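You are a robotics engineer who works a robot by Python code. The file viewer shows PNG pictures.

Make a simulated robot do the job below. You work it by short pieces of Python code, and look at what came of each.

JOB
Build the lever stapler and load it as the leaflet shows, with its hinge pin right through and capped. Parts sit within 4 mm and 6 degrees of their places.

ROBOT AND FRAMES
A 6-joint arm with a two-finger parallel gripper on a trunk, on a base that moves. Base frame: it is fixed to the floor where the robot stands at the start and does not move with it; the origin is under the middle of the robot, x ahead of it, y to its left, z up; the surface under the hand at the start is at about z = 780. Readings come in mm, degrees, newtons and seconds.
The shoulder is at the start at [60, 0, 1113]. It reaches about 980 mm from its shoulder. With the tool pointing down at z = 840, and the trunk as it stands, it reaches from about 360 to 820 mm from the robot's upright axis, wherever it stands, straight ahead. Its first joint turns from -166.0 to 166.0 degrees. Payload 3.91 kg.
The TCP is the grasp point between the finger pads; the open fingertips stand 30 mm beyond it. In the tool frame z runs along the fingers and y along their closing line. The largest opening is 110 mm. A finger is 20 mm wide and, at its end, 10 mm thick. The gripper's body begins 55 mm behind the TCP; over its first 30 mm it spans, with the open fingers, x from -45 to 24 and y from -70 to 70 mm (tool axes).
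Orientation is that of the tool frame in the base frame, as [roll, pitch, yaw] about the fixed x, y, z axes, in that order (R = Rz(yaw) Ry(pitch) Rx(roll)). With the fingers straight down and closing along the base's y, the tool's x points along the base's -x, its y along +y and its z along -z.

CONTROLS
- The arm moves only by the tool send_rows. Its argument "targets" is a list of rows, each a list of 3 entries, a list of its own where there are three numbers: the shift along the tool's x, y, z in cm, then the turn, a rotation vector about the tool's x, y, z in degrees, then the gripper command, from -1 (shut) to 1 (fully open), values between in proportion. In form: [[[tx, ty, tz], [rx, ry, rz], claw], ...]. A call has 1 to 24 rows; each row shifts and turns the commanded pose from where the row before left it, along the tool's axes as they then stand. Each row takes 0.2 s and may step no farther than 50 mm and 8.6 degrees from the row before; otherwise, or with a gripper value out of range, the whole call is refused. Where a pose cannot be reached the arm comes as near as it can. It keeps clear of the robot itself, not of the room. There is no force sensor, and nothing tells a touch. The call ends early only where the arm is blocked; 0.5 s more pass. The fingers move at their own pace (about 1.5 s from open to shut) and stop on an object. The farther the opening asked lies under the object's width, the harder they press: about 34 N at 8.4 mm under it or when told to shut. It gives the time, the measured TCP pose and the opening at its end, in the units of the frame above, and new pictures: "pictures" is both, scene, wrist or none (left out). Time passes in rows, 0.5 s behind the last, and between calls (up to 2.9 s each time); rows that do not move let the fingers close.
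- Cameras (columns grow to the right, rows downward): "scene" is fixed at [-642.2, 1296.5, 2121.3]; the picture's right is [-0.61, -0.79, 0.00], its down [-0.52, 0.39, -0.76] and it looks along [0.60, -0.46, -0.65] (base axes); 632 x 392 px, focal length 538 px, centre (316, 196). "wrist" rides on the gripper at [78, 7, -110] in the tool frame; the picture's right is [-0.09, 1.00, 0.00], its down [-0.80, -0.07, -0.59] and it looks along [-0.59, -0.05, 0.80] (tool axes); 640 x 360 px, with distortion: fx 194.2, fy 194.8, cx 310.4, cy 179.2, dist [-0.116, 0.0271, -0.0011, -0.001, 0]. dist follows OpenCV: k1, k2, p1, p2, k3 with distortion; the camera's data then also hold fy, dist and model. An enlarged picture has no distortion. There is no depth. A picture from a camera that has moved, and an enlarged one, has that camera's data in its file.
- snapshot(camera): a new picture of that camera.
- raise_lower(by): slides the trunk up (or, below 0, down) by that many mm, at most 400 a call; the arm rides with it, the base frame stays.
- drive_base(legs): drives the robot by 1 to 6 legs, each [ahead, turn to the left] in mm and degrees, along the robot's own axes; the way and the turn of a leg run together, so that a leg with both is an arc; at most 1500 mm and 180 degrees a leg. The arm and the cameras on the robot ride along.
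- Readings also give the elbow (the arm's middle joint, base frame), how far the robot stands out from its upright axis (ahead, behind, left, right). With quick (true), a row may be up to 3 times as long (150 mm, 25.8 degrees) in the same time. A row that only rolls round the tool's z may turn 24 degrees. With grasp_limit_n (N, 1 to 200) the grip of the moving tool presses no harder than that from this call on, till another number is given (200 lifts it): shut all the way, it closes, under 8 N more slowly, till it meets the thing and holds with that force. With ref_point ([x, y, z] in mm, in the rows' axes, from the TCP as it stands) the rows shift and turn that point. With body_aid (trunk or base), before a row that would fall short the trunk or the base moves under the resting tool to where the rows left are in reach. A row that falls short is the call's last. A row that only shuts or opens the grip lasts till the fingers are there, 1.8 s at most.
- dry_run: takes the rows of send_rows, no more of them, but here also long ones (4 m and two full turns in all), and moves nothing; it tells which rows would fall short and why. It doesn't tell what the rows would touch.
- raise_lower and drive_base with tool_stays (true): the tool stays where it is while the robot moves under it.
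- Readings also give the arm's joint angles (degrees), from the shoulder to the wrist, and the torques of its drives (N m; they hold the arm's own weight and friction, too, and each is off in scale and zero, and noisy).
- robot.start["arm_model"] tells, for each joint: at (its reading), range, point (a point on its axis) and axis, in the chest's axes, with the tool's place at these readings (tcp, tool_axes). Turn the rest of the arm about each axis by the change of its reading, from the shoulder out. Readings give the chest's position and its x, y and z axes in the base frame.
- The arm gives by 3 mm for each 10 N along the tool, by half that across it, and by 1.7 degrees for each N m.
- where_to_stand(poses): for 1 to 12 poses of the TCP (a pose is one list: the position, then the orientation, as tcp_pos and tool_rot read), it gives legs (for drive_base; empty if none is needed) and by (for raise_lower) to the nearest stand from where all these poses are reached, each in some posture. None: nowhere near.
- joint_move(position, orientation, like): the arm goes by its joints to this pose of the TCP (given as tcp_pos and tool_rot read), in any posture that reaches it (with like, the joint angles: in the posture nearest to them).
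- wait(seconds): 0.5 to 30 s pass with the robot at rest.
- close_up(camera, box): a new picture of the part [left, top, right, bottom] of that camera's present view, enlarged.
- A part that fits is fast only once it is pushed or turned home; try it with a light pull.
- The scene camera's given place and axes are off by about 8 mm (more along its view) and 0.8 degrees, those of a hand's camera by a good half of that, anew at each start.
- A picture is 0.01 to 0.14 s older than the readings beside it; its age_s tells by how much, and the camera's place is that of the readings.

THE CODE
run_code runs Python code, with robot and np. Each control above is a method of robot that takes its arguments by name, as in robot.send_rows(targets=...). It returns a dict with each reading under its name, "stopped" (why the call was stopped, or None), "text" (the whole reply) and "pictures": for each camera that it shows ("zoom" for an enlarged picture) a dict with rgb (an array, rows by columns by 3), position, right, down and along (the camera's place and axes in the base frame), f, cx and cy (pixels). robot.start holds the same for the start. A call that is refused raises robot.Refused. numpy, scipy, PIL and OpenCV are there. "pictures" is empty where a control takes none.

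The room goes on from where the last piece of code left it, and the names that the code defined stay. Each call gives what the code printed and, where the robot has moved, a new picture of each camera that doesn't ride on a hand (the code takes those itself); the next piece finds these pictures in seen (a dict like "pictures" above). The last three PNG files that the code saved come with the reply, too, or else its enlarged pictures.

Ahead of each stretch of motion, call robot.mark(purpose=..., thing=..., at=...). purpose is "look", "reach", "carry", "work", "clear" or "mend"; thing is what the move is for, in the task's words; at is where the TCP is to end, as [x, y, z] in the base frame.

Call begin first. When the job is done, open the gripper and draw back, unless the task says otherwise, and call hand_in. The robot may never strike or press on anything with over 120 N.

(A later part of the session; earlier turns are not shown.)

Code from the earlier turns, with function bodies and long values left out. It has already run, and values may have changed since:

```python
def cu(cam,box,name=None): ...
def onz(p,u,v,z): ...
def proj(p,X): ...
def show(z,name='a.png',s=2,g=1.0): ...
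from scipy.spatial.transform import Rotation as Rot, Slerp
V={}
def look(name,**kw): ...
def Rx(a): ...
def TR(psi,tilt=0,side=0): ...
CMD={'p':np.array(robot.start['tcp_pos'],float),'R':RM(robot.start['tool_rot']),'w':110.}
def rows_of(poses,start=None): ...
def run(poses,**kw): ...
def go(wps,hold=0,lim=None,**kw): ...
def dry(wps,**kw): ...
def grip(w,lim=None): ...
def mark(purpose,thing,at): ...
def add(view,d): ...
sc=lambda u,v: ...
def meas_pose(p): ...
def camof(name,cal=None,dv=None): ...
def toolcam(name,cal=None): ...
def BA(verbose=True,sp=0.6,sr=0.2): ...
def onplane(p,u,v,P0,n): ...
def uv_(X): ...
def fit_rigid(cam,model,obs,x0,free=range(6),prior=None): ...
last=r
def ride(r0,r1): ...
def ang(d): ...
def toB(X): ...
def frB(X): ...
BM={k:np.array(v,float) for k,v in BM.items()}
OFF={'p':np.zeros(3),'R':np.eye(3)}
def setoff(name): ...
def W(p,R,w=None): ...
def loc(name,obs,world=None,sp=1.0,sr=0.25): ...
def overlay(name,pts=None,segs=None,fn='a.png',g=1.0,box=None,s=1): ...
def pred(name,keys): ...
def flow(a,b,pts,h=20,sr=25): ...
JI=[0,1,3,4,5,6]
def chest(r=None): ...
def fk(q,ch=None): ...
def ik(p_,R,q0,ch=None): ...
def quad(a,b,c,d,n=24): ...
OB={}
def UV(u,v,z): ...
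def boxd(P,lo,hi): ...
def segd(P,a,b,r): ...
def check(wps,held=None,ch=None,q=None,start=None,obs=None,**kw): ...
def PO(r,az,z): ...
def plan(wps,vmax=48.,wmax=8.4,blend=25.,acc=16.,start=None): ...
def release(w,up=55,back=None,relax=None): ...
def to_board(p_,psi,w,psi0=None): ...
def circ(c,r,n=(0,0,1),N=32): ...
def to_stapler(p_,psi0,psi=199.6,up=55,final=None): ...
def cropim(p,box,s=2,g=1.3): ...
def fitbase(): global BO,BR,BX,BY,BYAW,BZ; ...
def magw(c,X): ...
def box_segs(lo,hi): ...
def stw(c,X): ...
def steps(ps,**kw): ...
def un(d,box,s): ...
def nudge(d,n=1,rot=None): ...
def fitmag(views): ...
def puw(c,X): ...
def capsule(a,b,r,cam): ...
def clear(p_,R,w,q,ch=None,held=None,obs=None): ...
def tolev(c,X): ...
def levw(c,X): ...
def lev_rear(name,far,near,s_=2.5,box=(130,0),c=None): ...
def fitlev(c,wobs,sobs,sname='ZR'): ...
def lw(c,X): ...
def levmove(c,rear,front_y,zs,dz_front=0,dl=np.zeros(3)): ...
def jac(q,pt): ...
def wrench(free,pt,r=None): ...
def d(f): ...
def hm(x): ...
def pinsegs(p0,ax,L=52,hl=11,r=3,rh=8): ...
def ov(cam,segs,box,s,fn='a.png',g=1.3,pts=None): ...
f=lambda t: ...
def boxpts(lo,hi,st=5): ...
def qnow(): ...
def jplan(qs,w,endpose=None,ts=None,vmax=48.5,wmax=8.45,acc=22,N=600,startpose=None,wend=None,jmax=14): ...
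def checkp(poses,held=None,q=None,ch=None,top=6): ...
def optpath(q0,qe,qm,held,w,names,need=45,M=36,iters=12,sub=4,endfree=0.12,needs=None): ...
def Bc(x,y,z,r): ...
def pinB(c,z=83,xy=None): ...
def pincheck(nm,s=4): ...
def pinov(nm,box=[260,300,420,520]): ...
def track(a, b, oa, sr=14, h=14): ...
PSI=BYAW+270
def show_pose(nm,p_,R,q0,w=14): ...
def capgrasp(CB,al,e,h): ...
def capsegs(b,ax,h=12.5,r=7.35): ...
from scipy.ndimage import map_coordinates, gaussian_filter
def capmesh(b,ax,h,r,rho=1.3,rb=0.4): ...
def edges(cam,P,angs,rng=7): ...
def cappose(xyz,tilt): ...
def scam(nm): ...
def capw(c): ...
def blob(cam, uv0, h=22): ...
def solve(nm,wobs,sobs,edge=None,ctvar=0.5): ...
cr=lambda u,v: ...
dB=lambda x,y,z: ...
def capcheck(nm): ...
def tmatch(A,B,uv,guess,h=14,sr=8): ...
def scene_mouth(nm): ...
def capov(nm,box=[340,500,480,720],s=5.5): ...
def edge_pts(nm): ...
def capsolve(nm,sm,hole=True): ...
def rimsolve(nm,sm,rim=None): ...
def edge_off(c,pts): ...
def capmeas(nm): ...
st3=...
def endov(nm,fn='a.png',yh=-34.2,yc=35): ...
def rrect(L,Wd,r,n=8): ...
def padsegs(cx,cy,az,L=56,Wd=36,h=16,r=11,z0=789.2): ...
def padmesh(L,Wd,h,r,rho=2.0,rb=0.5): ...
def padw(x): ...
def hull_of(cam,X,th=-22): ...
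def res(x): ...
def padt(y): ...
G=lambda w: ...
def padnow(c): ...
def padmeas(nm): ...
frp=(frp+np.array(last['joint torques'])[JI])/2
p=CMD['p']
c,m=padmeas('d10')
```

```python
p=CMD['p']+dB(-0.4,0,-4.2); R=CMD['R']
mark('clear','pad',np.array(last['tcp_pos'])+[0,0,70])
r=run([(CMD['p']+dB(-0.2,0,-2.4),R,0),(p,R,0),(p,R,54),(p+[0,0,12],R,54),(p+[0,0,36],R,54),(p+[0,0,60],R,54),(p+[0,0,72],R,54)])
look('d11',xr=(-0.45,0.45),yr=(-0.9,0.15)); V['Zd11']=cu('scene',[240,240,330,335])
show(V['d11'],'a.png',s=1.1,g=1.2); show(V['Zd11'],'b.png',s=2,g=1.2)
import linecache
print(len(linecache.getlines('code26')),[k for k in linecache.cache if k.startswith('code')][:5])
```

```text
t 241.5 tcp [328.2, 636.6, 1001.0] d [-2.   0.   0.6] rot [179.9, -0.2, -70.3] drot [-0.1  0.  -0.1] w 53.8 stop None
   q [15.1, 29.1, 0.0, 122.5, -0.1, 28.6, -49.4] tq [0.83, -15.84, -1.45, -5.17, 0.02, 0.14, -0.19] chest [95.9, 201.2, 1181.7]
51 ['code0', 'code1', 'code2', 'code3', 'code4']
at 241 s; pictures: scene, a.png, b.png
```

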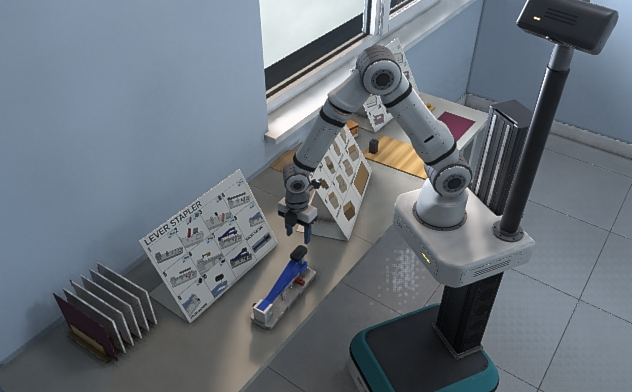

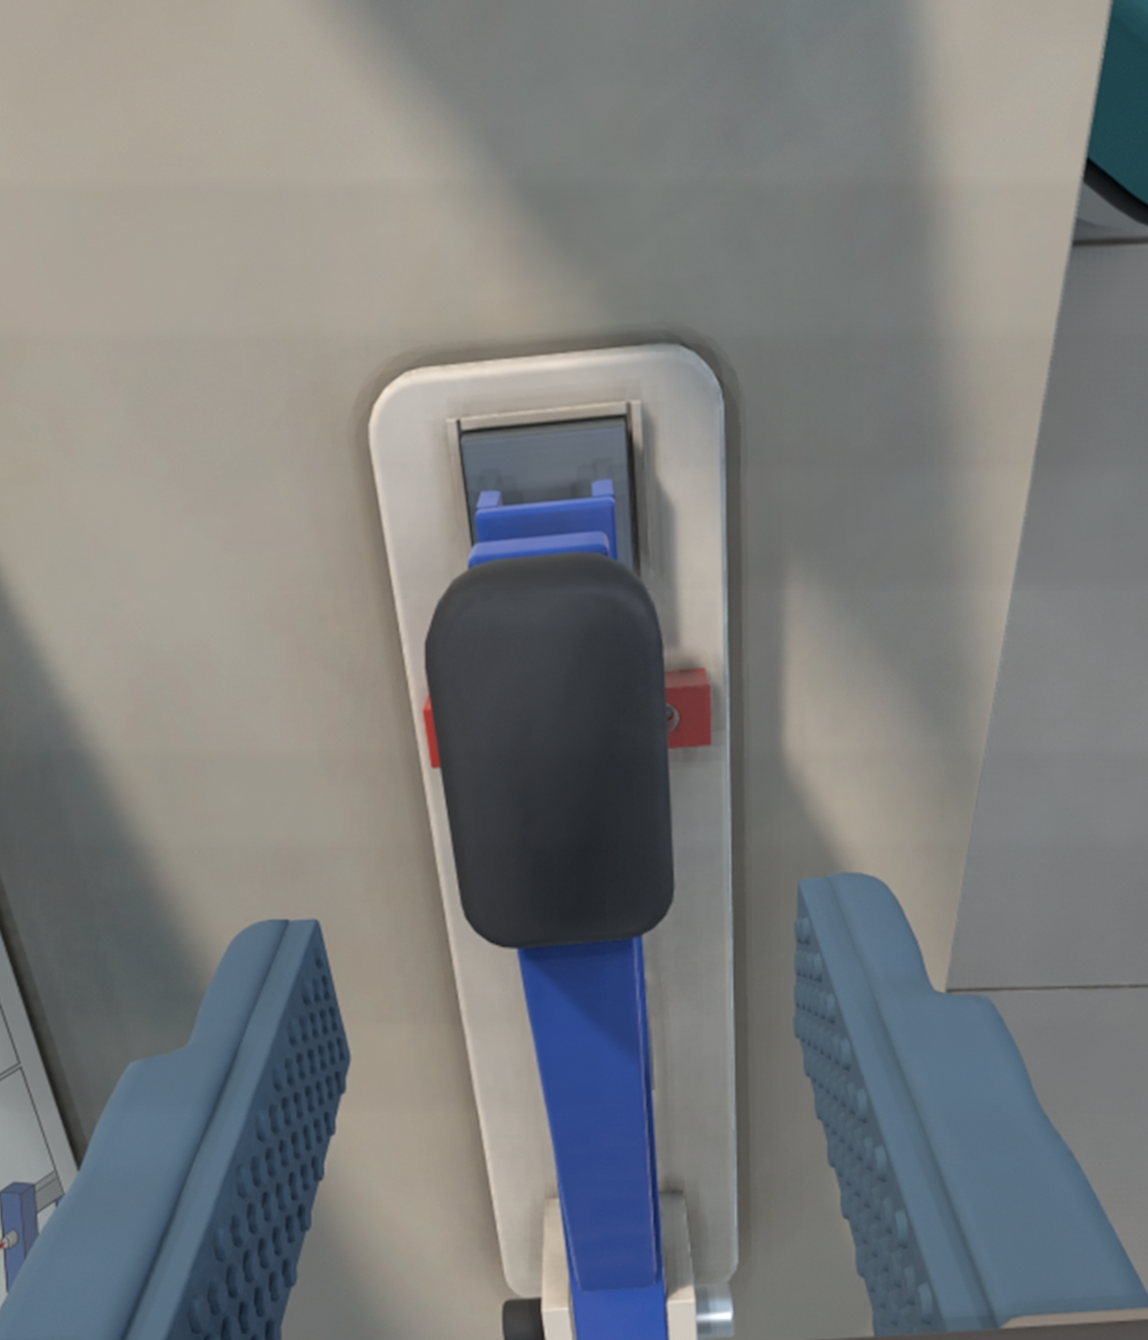

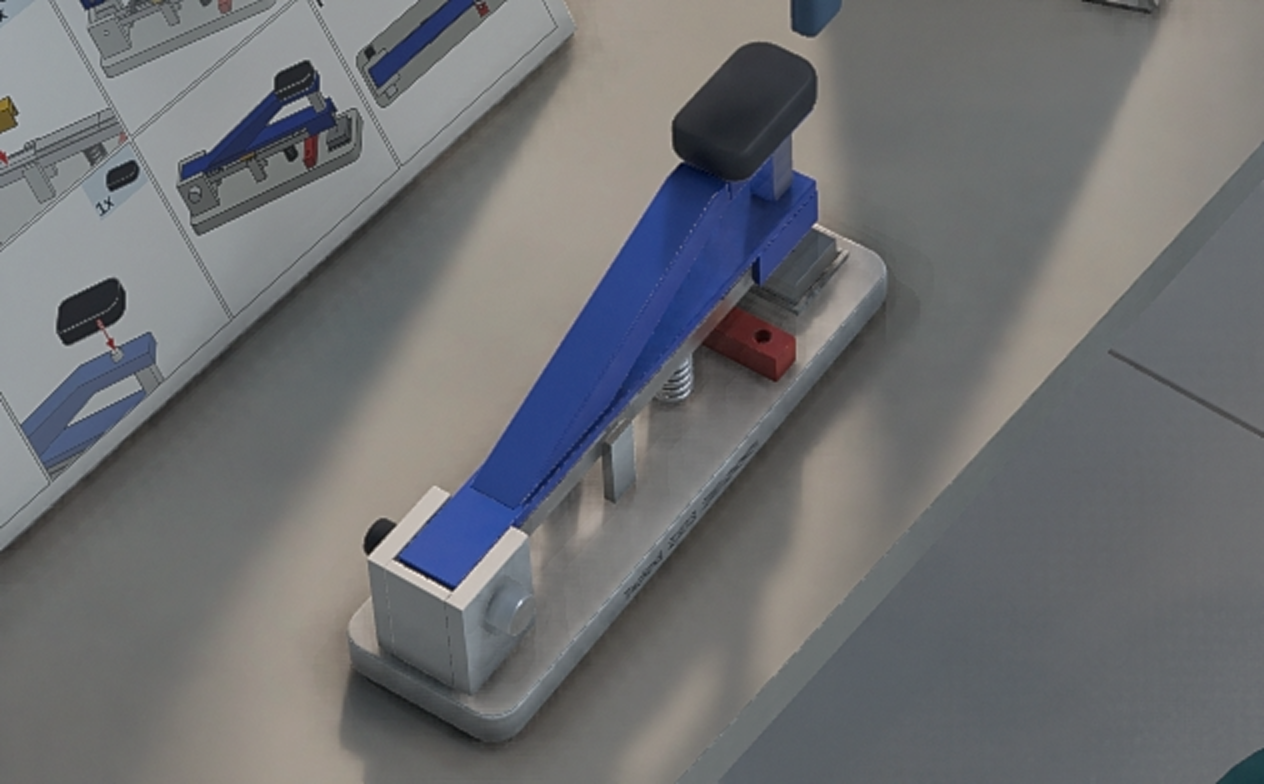

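```python
import re
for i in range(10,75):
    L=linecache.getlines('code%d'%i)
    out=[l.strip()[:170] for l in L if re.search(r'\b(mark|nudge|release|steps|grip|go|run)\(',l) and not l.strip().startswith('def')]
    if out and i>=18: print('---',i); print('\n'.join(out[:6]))
V['Zd12']=cu('scene',[236,292,292,332]); V['Zd13']=cu('scene',[283,243,325,283])
for uv in [(208,130),(390,205),(320,215),(248,150),(305,190)]: print(uv,tmatch(V['Zc17']['rgb'],V['Zd12']['rgb'],uv,uv,h=9,sr=8))
for uv in [(345,190),(283,300),(285,370),(386,271)]: print(uv,tmatch(V['Zd2']['rgb'],V['Zd13']['rgb'],uv,uv,h=9,sr=8))
show(V['Zd12'],'a.png',s=2,g=1.2); show(V['Zd13'],'b.png',s=2,g=1.3)
```

```text
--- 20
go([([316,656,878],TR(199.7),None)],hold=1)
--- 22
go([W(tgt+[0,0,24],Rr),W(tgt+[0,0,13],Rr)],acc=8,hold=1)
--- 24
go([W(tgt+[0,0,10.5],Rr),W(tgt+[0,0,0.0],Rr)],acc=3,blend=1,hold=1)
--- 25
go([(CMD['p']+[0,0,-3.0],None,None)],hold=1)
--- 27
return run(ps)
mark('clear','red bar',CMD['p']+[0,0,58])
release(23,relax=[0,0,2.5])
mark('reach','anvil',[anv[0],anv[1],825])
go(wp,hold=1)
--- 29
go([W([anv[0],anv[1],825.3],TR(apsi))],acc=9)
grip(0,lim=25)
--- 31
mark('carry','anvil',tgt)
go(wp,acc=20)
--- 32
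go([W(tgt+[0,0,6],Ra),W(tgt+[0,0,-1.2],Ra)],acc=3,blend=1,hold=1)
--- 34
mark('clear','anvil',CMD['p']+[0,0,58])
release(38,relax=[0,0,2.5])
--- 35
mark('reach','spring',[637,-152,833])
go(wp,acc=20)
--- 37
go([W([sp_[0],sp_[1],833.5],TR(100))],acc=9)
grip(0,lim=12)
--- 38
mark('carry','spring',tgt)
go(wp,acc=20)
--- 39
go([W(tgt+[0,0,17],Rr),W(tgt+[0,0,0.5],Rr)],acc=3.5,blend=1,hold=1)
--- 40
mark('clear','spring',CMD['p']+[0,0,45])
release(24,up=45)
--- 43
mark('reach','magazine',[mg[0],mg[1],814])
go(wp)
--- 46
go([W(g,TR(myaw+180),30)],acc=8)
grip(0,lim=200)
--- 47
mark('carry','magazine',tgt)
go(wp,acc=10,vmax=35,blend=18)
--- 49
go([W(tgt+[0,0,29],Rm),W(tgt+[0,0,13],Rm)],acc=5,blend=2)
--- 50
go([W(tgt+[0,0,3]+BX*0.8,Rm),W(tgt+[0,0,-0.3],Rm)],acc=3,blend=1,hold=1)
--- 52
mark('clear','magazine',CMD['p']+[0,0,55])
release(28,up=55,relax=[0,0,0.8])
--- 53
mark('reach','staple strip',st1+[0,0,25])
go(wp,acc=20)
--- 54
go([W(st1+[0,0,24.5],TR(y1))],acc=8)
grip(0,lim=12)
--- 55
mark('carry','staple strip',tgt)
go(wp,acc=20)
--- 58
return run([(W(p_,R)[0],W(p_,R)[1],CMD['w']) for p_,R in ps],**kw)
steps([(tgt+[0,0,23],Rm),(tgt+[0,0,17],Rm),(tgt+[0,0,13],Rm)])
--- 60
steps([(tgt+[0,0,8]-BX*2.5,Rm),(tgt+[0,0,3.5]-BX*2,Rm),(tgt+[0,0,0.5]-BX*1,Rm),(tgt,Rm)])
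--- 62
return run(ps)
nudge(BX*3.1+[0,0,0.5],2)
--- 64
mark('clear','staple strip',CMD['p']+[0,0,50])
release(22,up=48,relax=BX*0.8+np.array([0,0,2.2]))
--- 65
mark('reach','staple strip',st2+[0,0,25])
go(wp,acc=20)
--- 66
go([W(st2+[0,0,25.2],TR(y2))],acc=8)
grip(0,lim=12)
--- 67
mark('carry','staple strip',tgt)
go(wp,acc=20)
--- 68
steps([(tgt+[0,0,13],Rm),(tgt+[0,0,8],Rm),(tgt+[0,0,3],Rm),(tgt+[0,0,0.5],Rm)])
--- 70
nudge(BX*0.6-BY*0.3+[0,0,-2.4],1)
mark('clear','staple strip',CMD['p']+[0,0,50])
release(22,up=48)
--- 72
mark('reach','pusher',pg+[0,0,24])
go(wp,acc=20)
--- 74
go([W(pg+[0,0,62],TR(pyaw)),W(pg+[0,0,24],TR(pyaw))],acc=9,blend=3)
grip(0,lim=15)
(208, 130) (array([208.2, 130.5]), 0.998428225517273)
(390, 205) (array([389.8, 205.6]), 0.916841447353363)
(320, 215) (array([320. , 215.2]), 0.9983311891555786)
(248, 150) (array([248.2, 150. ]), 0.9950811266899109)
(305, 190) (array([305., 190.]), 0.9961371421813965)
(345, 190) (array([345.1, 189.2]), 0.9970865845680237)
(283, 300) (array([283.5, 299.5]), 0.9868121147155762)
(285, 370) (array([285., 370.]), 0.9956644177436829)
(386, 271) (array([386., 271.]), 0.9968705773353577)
at 241 s; pictures: a.png, b.png
```

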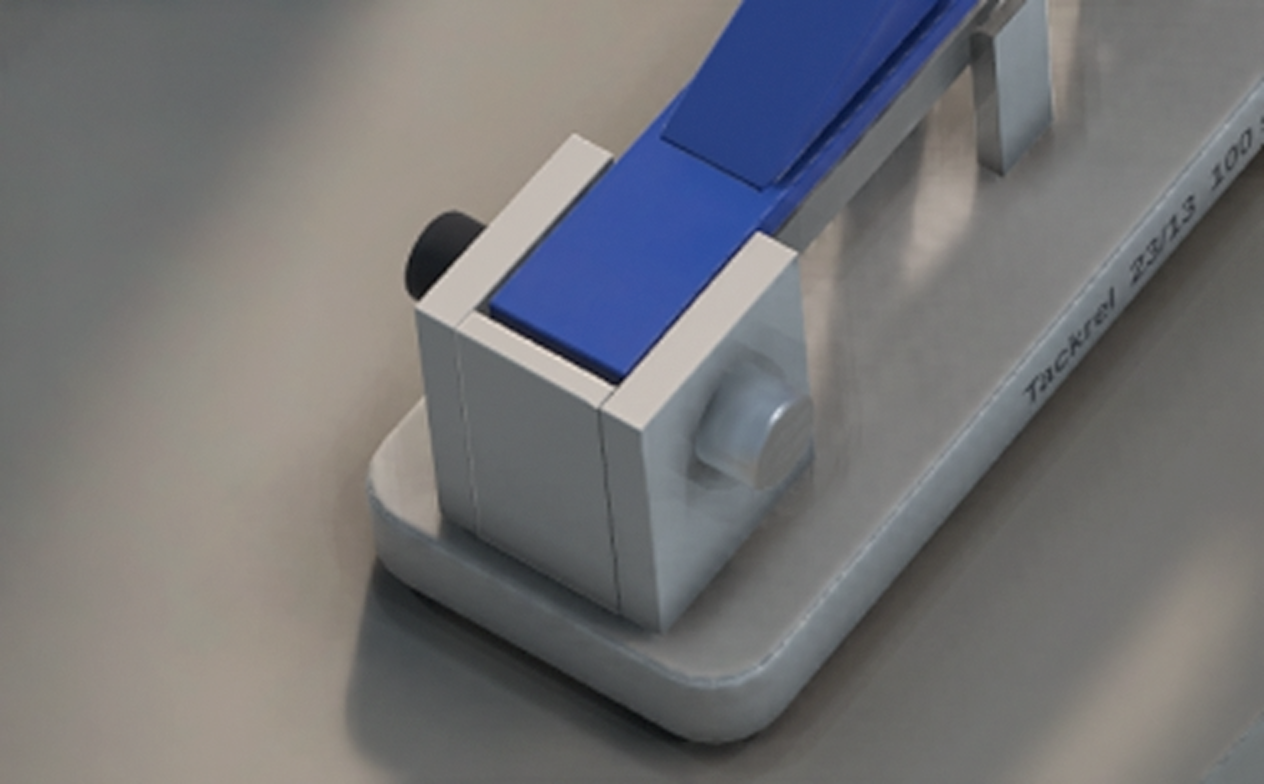

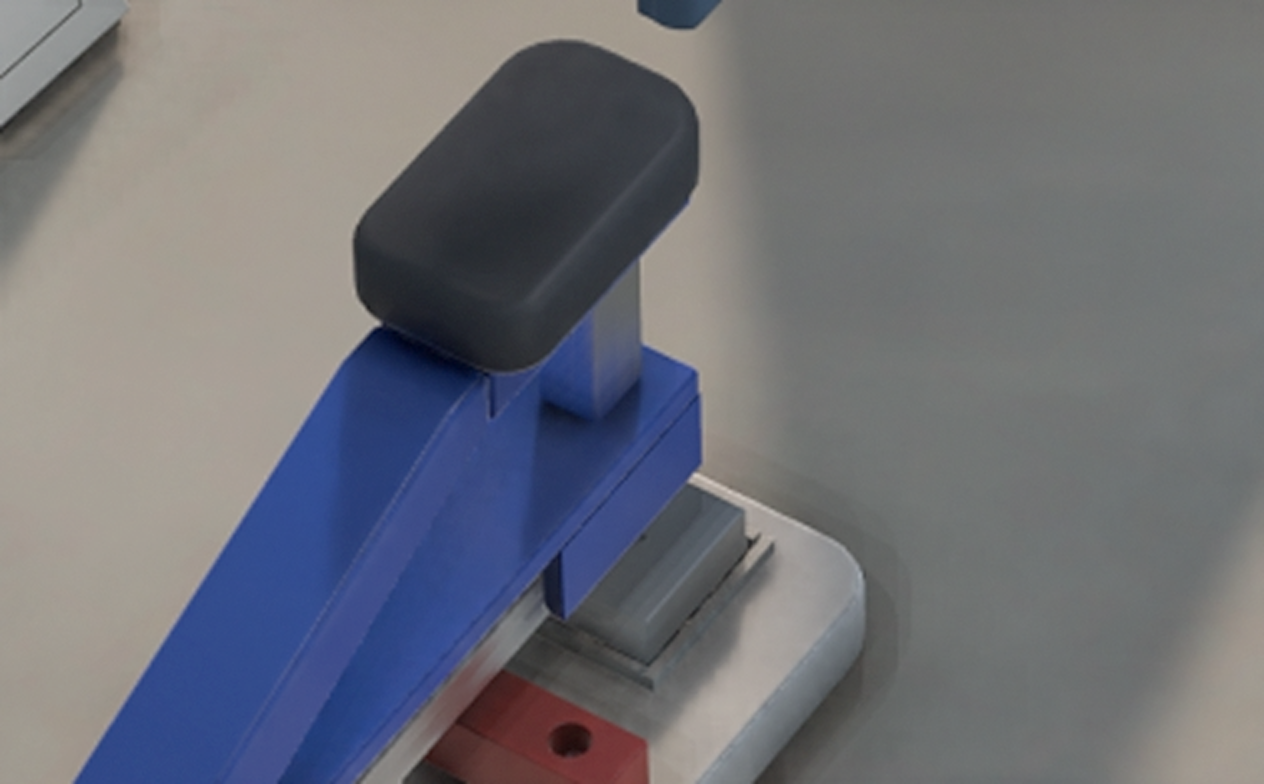

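```python
st4=np.vstack([st3,boxpts([-50,-18,98],[10,18,114],3)]); OB['stap']=np.array([frB(x) for x in st4])
OFF['p']=np.array([-0.5,-1.2,0.8]); OFF['R']=Rot.from_rotvec([0.15,0.0,0.0],degrees=True).as_matrix()
hg=frB([-213.6,-34.3,55.5])
wps=[W(frB([-120,-25,175]),TR(PSI-45),30),W(frB([-205,-39,115]),TR(PSI-6),28),W(frB([-213.6,-38,84]),TR(PSI),28),W(frB([-213.6,-37,58]),TR(PSI),28)]
ps=plan(wps,acc=14,blend=25)
q_=qnow(); cl=[]
for a in ps:
    q_,_=ik(a[0],a[1],q_); k_=clear(a[0],a[1],a[2],q_); cl.append((round(k_['stap-fing']),round(k_['stap-cam']),round(k_['stap-body'])))
print(cl); Q=checkp(ps)
print(robot.dry_run(targets=rows_of(ps))['text'])
show(V['Zd12'],'a.png',s=1)
```

```text
[(57, 179, 142), (54, 176, 139), (49, 172, 134), (45, 166, 129), (46, 161, 124), (50, 156, 121), (57, 148, 116), (56, 138, 106), (49, 133, 100), (43, 135, 100), (37, 143, 102), (16, 128, 84), (5, 106, 62), (5, 93, 49)]
14 rows [('stap-fing', 5, 13), ('table-fing', 44, 13), ('stap-body', 49, 13), ('stap-cam', 93, 13), ('stap-wrist', 105, 13), ('table-body', 129, 13)] 
 qend [  -2.3   56.7   95.6   -0.1   27.9 -122. ] maxdq [2.  3.6 3.  0.  1.5 6.9] q5min 28.0 q3max 122.0
every row is in reach
at 241 s; pictures: scene, a.png
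```

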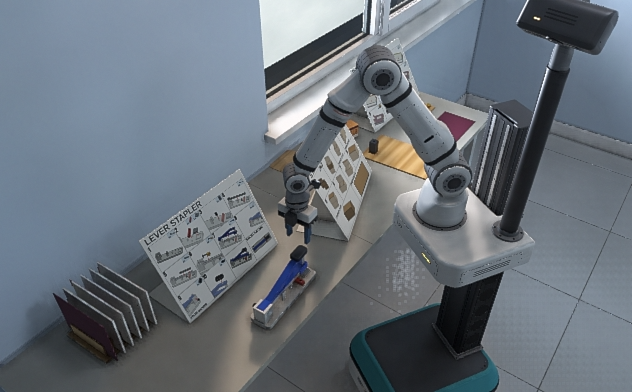

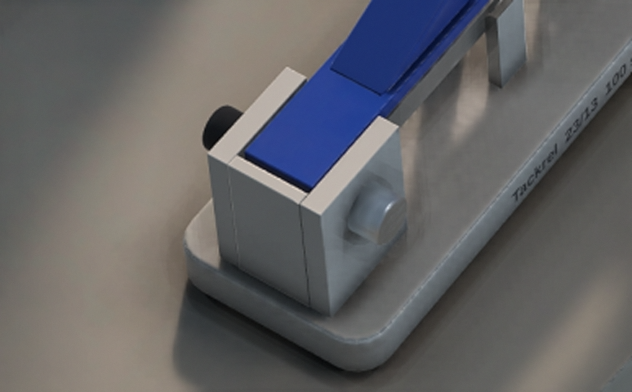

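```python
mark('reach','hinge pin',hg)
r=run(ps)
look('e0',xr=(-0.35,0.35),yr=(-0.95,0.15)); V['Ze0']=cu('scene',[236,292,292,332]); c=camof('e0'); print(toB(c['T']))
ov(c,None,[0,0,812,1276],1.1,'a.png',g=1.2,pts=[frB(BM[k]) for k in ['hFB','hFF','hNB','hNF']]); show(V['Ze0'],'b.png',s=2,g=1.2)
```

```text
t 244.8 tcp [234.8, 802.9, 854.2] d [ 2.8 -3.  -0.8] rot [-179.8, 0.0, 19.5] drot [ 0.3  0.1 -0.1] w 28.4 stop None
   q [-1.9, 56.7, 0.0, 96.0, 0.2, 27.2, -122.5] tq [0.04, -22.51, -0.46, -4.88, -0.15, -0.05, -0.08] chest [95.6, 201.1, 1181.7]
[-210.4  -34.2   56. ]
at 245 s; pictures: scene, a.png, b.png
```

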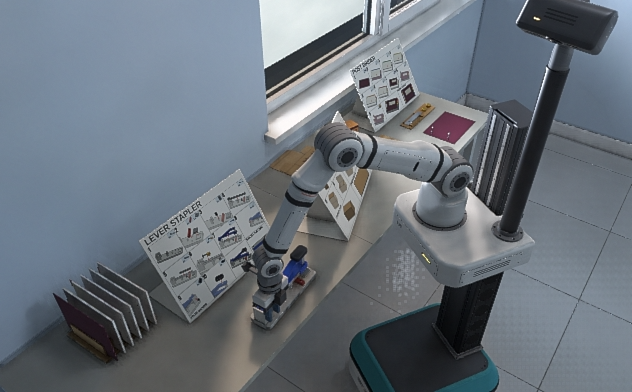

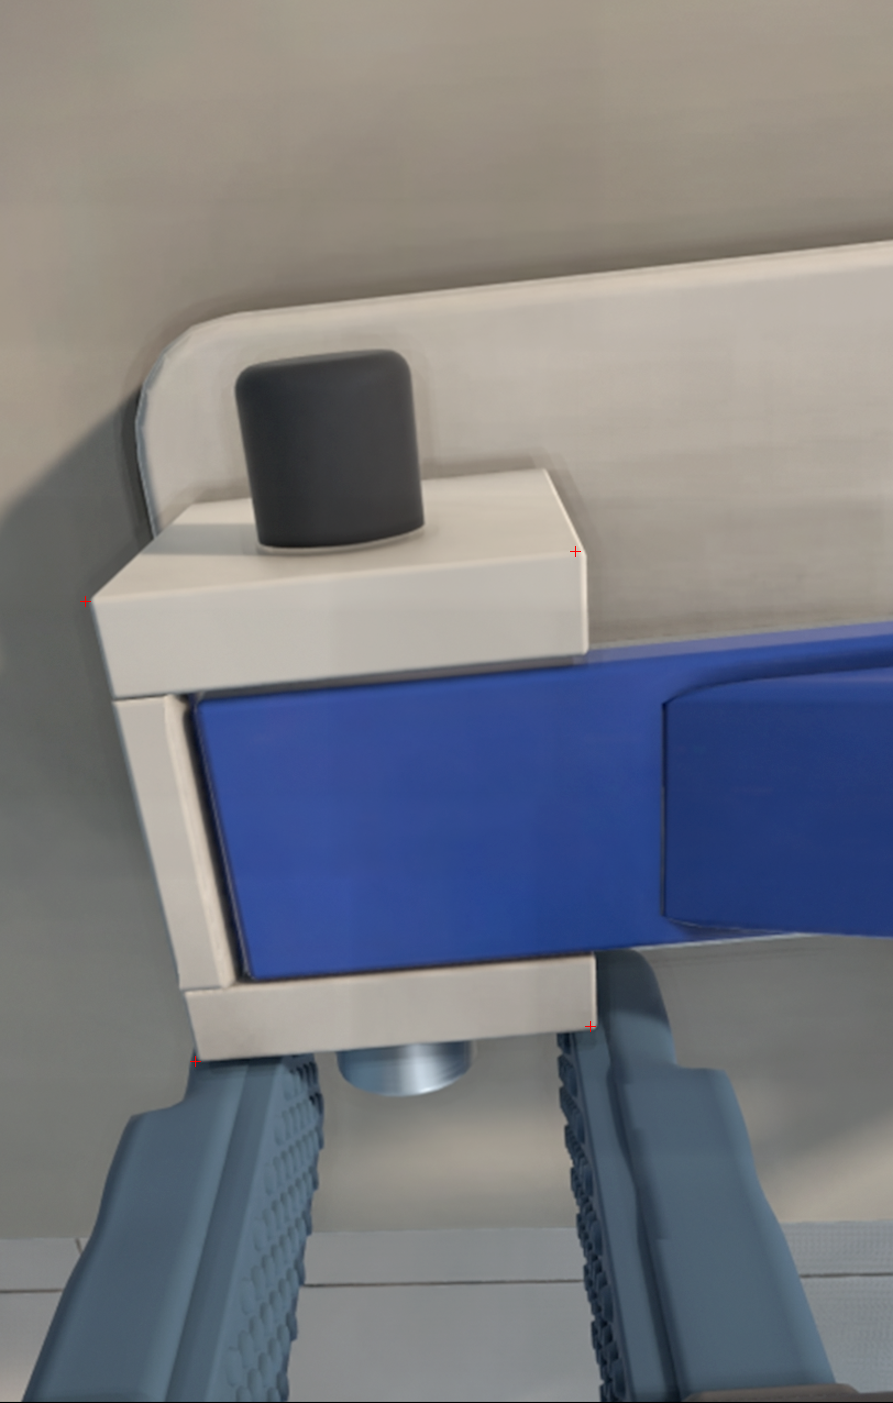

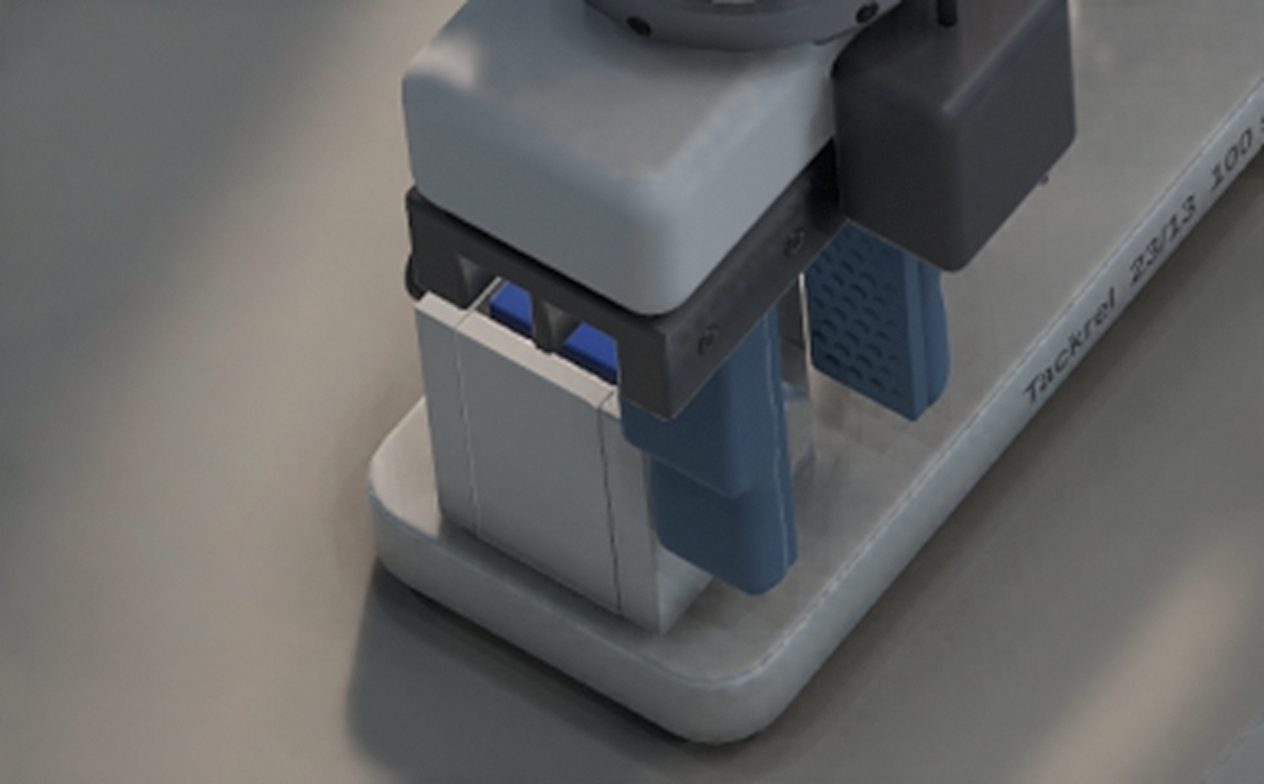

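```python
oe=un({'hFB':(91,601),'hFF':(586,550),'hNB':(198,1061),'hNF':(597,1027),'hFFb':(546,468),'hFBb':(189,505)},(0,0),1.1)
c=loc('e0',oe); t_=toB(c['T']); print(t_)
p=CMD['p']+dB(-213.6-t_[0],-34.0-t_[1],55.5-t_[2]); R=CMD['R']
fre=np.array(last['joint torques'])[JI]
r=run([(p,R,22),(p,R,0)],grasp_limit_n=3)
look('e1',xr=(-0.35,0.35),yr=(-0.95,0.15)); V['Ze1']=cu('scene',[236,292,292,332])
o1=track('e0','e1',oe,h=10); c=loc('e1',o1); print(toB(c['T'])); wrench(fre,frB([-213.6,-28,34]))
ov(c,None,[40,250,700,1150],1.4,'a.png',g=1.2);
```

```text
dv [-0.3  0.5 -0.6 -0.1  0.1  0.1] res [ 0.2 -1.1 -1.3 -0.1  1.7  1.2 -0.1  0.8 -3.4  0.2  3.  -0.8]
off [ 2.9 -2.8 -1.8] [0.1 0.  0. ]
[-210.9  -34.3   55.4]
t 246.8 tcp [233.1, 806.3, 854.5] d [ 1.7 -2.3 -0.6] rot [179.9, 0.1, 19.6] drot [0.  0.1 0. ] w 15.1 stop None
   q [-2.1, 56.9, 0.0, 95.3, 0.1, 27.9, -122.1] tq [0.41, -21.78, -1.07, -5.09, -0.05, -0.09, -0.22] chest [95.8, 201.1, 1181.7]
dv [-0.1  0.2 -0.6 -0.   0.1  0.1] res [ 0.8 -0.3 -0.9 -0.7  0.6  2.  -0.5  1.  -3.8  0.   2.7 -0.8]
off [ 2.1 -2.5 -1.2] [0.  0.  0.1]
[-214.2  -34.6   56. ]
force by arm (base-local) [-0.78  1.42 -1.62] moment [-0.67  0.1   0.13]
at 247 s; pictures: scene, a.png
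```

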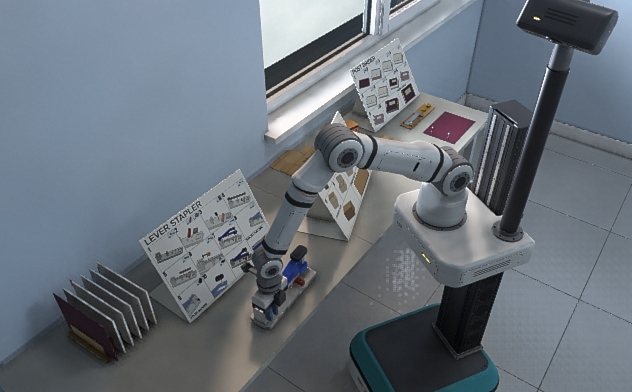

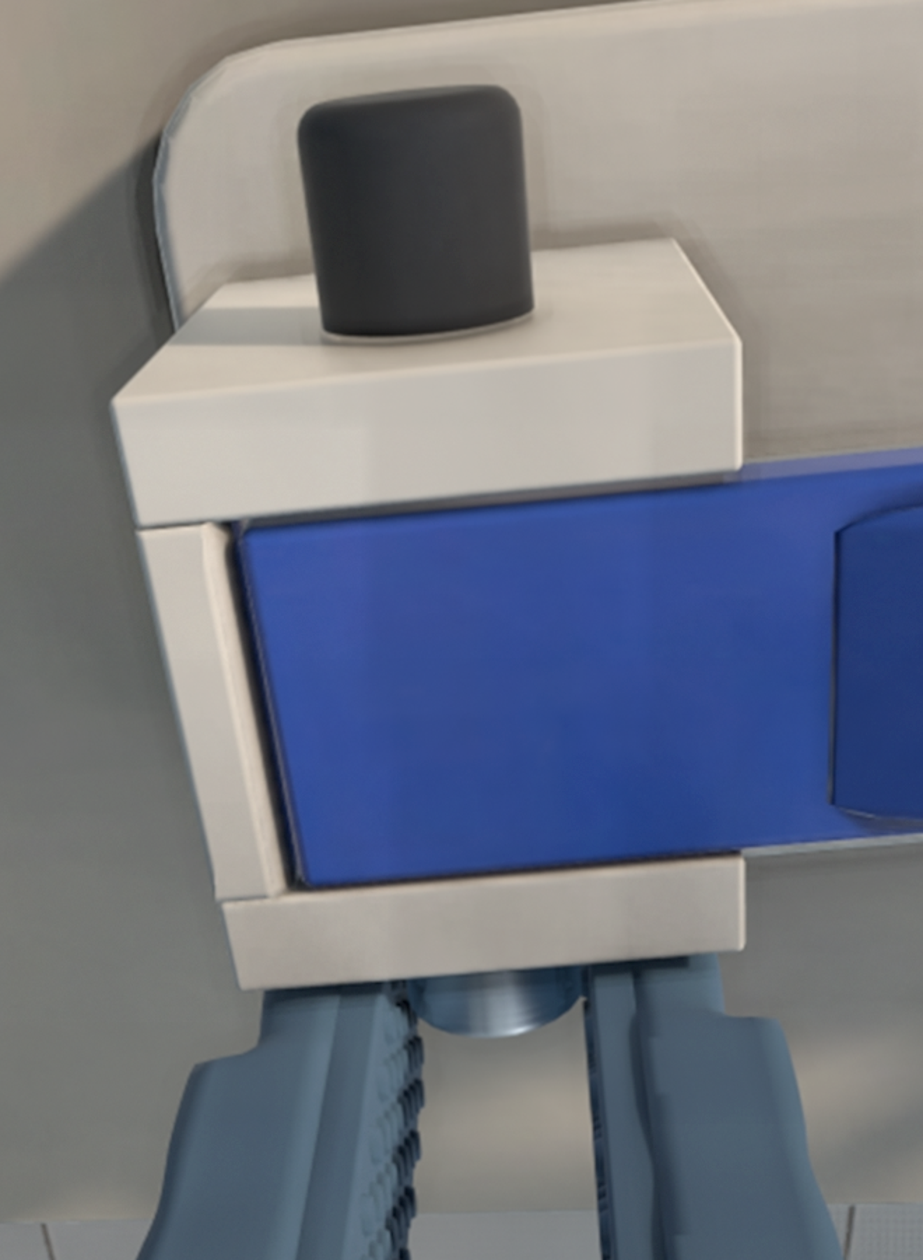

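```python
mark('work','hinge pin',frB([-213.6,-37.6,56]))
p=CMD['p']
r=run([(p+dB(0.2,-1.5,0),R,0),(p+dB(0.2,-3.0,0),R,0)])
look('e2',xr=(-0.35,0.35),yr=(-0.95,0.15)); V['Ze2']=cu('scene',[236,292,292,332])
o2=track('e1','e2',o1,h=10); c=loc('e2',o2); print(toB(c['T'])); wrench(fre,frB([-213.6,-28,34]))
print('block shift',tmatch(V['Ze1']['rgb'],V['Ze2']['rgb'],(190,265),(190,265),h=10,sr=10))
def pinends(nm):
    c=camof(nm); out=[]
    for X,sgn in [([-213.6,-32.0,40.5],-1),([-213.6,34.6,37],1)]:
        uv=proj(c,frB(X))[0]; I=gaussian_filter(V[nm]['rgb'].astype(float),(0.8,0.8,0)); t=np.linspace(-25,25,201)
        ch=(I[...,0]-I[...,2]) if sgn<0 else I.mean(2)
        pr=np.mean([map_coordinates(ch,[uv[1]-sgn*t,np.full_like(t,uv[0]+k)],order=1) for k in range(-4,5)],0)
        v=uv[1]-sgn*t[np.argmax(np.gradient(pr))]; out.append(round(float(toB(onz(c,uv[0],v,797.8+X[2]))[1]),2))
    return out
for n_ in ['e0','e1','e2']: print(n_,pinends(n_))
ov(c,None,[40,250,700,1150],1.4,'a.png',g=1.2);
```

```text
t 247.6 tcp [232.0, 806.1, 855.7] d [ 3.4 -1.3  0.6] rot [179.8, -0.1, 19.5] drot [-0.  -0.2 -0.1] w 15.4 stop None
   q [-2.5, 56.7, 0.0, 95.5, -0.5, 27.9, -121.3] tq [-3.35, -22.99, -1.07, -5.6, 0.73, -0.22, -0.18] chest [96.3, 200.9, 1181.7]
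dv [-0.1 -0.3 -0.7 -0.1  0.1  0.1] res [ 0.8 -0.1 -1.  -1.4  0.6  1.8 -0.4  1.  -3.6  0.4  3.9 -1.6]
off [ 3.3 -1.6 -0.2] [-0.1 -0.  -0. ]
[-214.4  -36.2   57. ]
force by arm (base-local) [-4.43 -4.31  0.29] moment [-0.67  0.2   0.06]
block shift (array([190., 265.]), 0.996408998966217)
e0 [-33.2, 35.22]
e1 [-33.41, 35.22]
e2 [-34.24, 34.61]
at 248 s; pictures: scene, a.png
```

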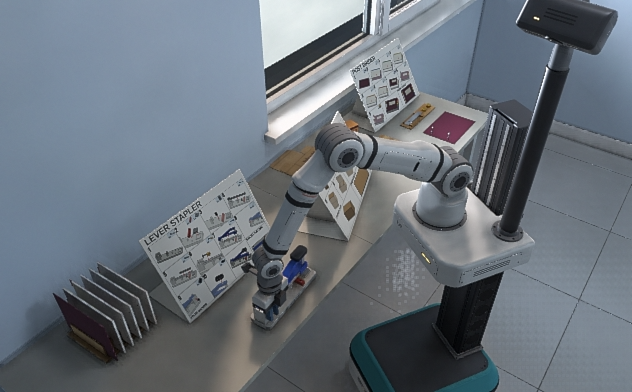

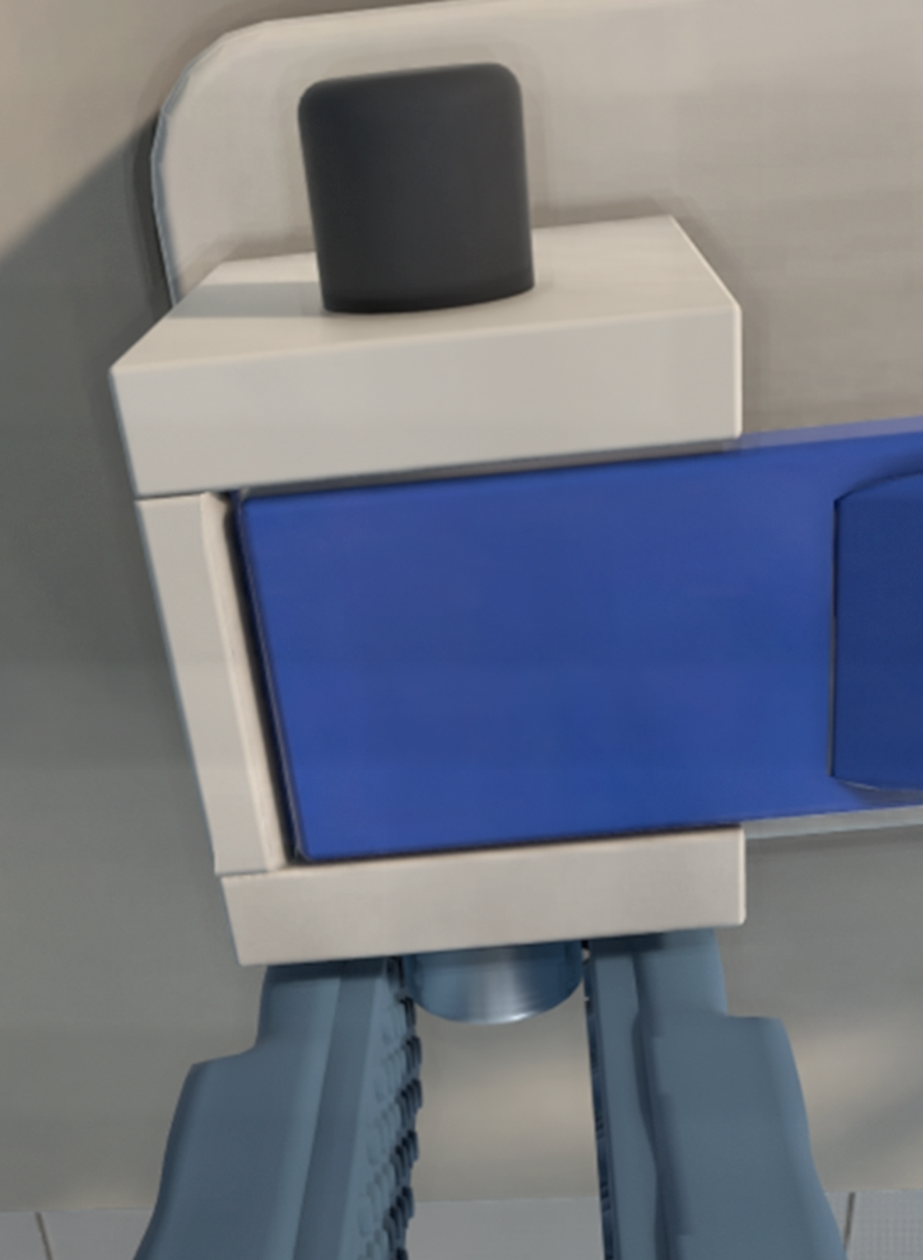

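```python
r=nudge(dB(0.8,-1.5,-0.3))
look('e3',xr=(-0.35,0.35),yr=(-0.95,0.15)); V['Ze3']=cu('scene',[236,292,292,332])
o3_=track('e2','e3',o2,h=10); c=loc('e3',o3_); print(toB(c['T'])); wrench(fre,frB([-213.6,-28,34]))
print('block shift',tmatch(V['Ze1']['rgb'],V['Ze3']['rgb'],(190,265),(190,265),h=10,sr=10))
print(pinends('e3'))
ov(c,None,[40,250,700,1150],1.4,'a.png',g=1.2);
```

```text
t 247.8 tcp [231.8, 806.0, 855.7] d [ 4.3 -0.1  0.9] rot [179.8, -0.1, 19.5] drot [-0.  -0.2 -0.1] w 15.4 stop None
   q [-2.5, 56.7, 0.0, 95.5, -0.4, 27.9, -121.4] tq [-2.92, -24.1, -1.65, -5.37, 0.53, -0.27, -0.28] chest [96.4, 201.0, 1181.7]
dv [-0.4 -0.3 -0.7 -0.1  0.1  0.1] res [ 1.  -0.1 -1.  -1.4  0.5  1.7 -0.4  1.1 -4.   0.2  4.2 -1.3]
off [ 3.9 -0.5  0.1] [-0.1 -0.1  0. ]
[-214.5  -36.8   57. ]
force by arm (base-local) [-2.24 -4.55  2.48] moment [-0.41  0.62  0.18]
block shift (array([190.1, 265. ]), 0.9914914965629578)
[-34.09, 34.57]
at 248 s; pictures: scene, a.png
```

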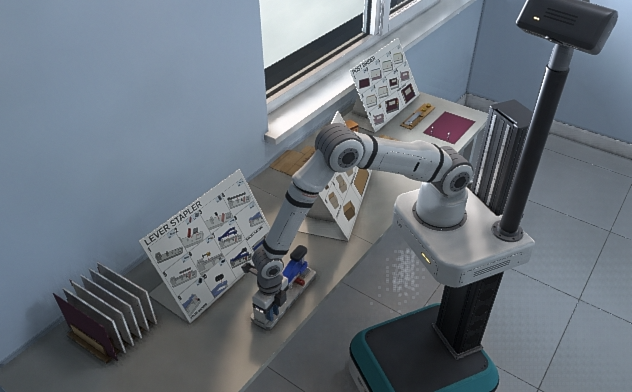

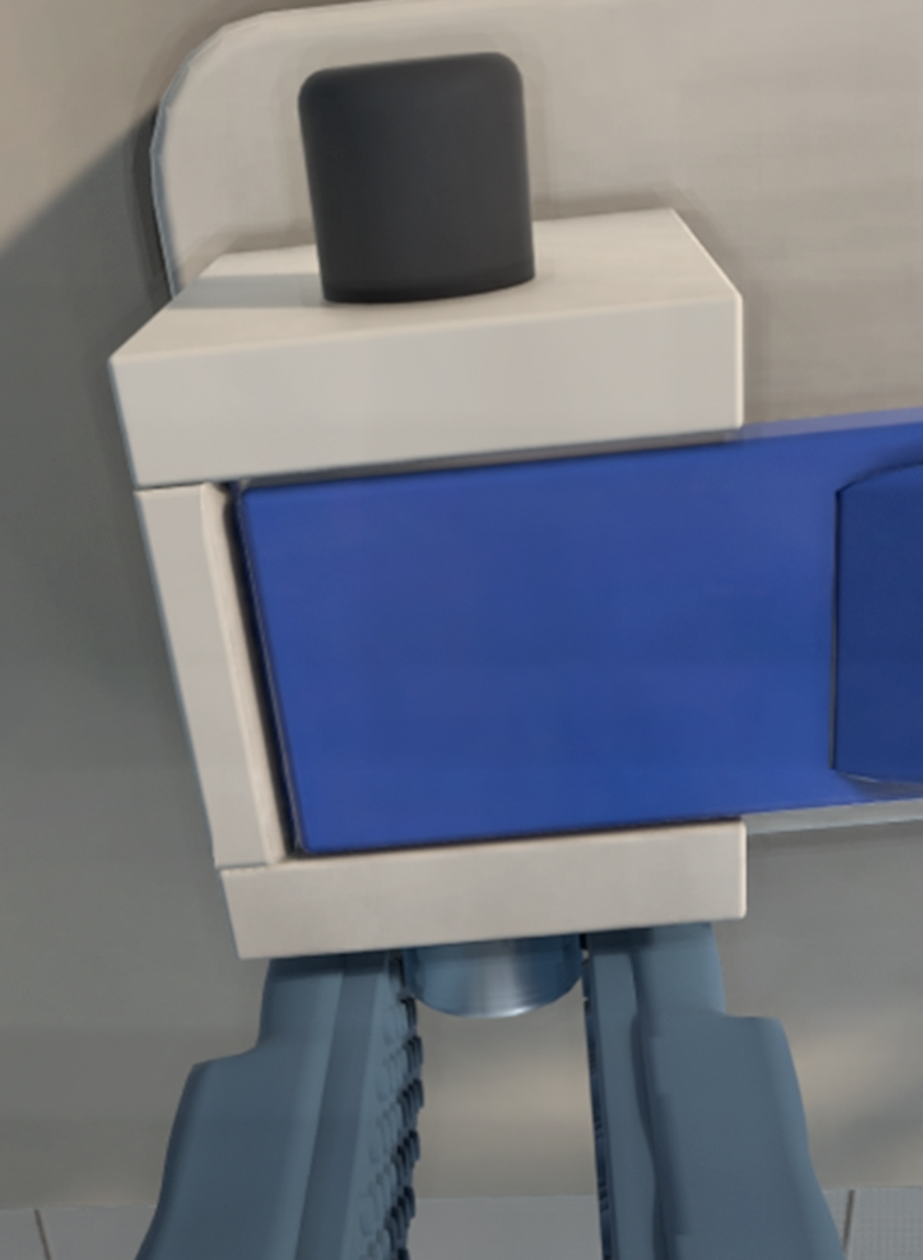

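```python
import inspect
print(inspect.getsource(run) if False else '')
print(CMD)
print({k:(v if k not in('pictures','text') else None) for k,v in last.items()})
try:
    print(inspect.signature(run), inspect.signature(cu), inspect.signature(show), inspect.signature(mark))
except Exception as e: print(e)
z=cu('scene',[240,240,330,335])
show(z,'pre_release')
```

```text
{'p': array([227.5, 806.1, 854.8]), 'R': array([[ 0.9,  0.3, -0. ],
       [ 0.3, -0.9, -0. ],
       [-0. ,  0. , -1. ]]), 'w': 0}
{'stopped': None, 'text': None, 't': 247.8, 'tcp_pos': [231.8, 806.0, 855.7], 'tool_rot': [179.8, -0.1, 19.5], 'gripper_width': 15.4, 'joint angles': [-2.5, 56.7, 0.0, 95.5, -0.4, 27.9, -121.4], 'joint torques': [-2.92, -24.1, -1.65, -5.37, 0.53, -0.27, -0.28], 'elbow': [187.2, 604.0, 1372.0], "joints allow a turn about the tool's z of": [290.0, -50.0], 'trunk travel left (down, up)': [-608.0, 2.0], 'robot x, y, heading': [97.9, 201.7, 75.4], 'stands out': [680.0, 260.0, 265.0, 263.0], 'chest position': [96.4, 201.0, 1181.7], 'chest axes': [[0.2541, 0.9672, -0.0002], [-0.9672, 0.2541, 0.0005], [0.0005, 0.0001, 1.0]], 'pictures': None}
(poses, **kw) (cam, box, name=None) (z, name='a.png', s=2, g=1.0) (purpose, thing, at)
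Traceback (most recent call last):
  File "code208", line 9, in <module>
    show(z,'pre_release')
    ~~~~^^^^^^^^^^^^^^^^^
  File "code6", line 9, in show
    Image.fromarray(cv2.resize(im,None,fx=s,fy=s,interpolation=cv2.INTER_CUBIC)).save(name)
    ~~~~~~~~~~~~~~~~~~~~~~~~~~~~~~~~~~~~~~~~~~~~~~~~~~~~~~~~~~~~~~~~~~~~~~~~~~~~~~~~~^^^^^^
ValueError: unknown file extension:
at 248 s; pictures: 1561_zoom.png
```

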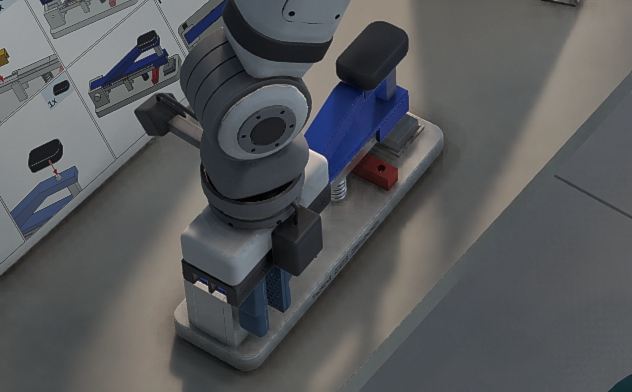

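```python
R=CMD['R'].copy()
p=CMD['p']+dB(0.3,2.0,0)
pend=p+dB(0,-25,130)
mark('clear','hinge pin',pend)
r=run([(p,R,0),(p,R,32),(p+np.array([0,0,12.]),R,32),(p+np.array([0,0,36.]),R,32),(p+dB(0,-8,70),R,60),(p+dB(0,-18,105),R,90),(pend,R,110)],grasp_limit_n=200,pictures='wrist')
print({k:last[k] for k in('stopped','t','tcp_pos','tool_rot','gripper_width')})
try: show(last['pictures']['wrist'],'w_end.png',2)
except Exception as e: print(e)
z=cu('scene',[240,240,330,335]); show(z,'end1.png',2)
z2=cu('scene',[236,292,292,332]); show(z2,'end2.png',2)
```

```text
t 250.2 tcp [204.6, 797.7, 987.1] d [-1.3 -0.4  2.3] rot [179.9, 0.0, 19.5] drot [ 0.1 -0.  -0.1] w 109.7 stop None
   q [-4.9, 40.8, 0.0, 101.3, -0.1, 37.8, -119.2] tq [0.9, -19.44, -1.6, -5.46, 0.03, 0.11, -0.22] chest [95.8, 201.4, 1181.7]
{'stopped': None, 't': 250.2, 'tcp_pos': [204.6, 797.7, 987.1], 'tool_rot': [179.9, 0.0, 19.5], 'gripper_width': 109.7}
at 250 s; pictures: scene, w_end.png, end1.png, end2.png
```

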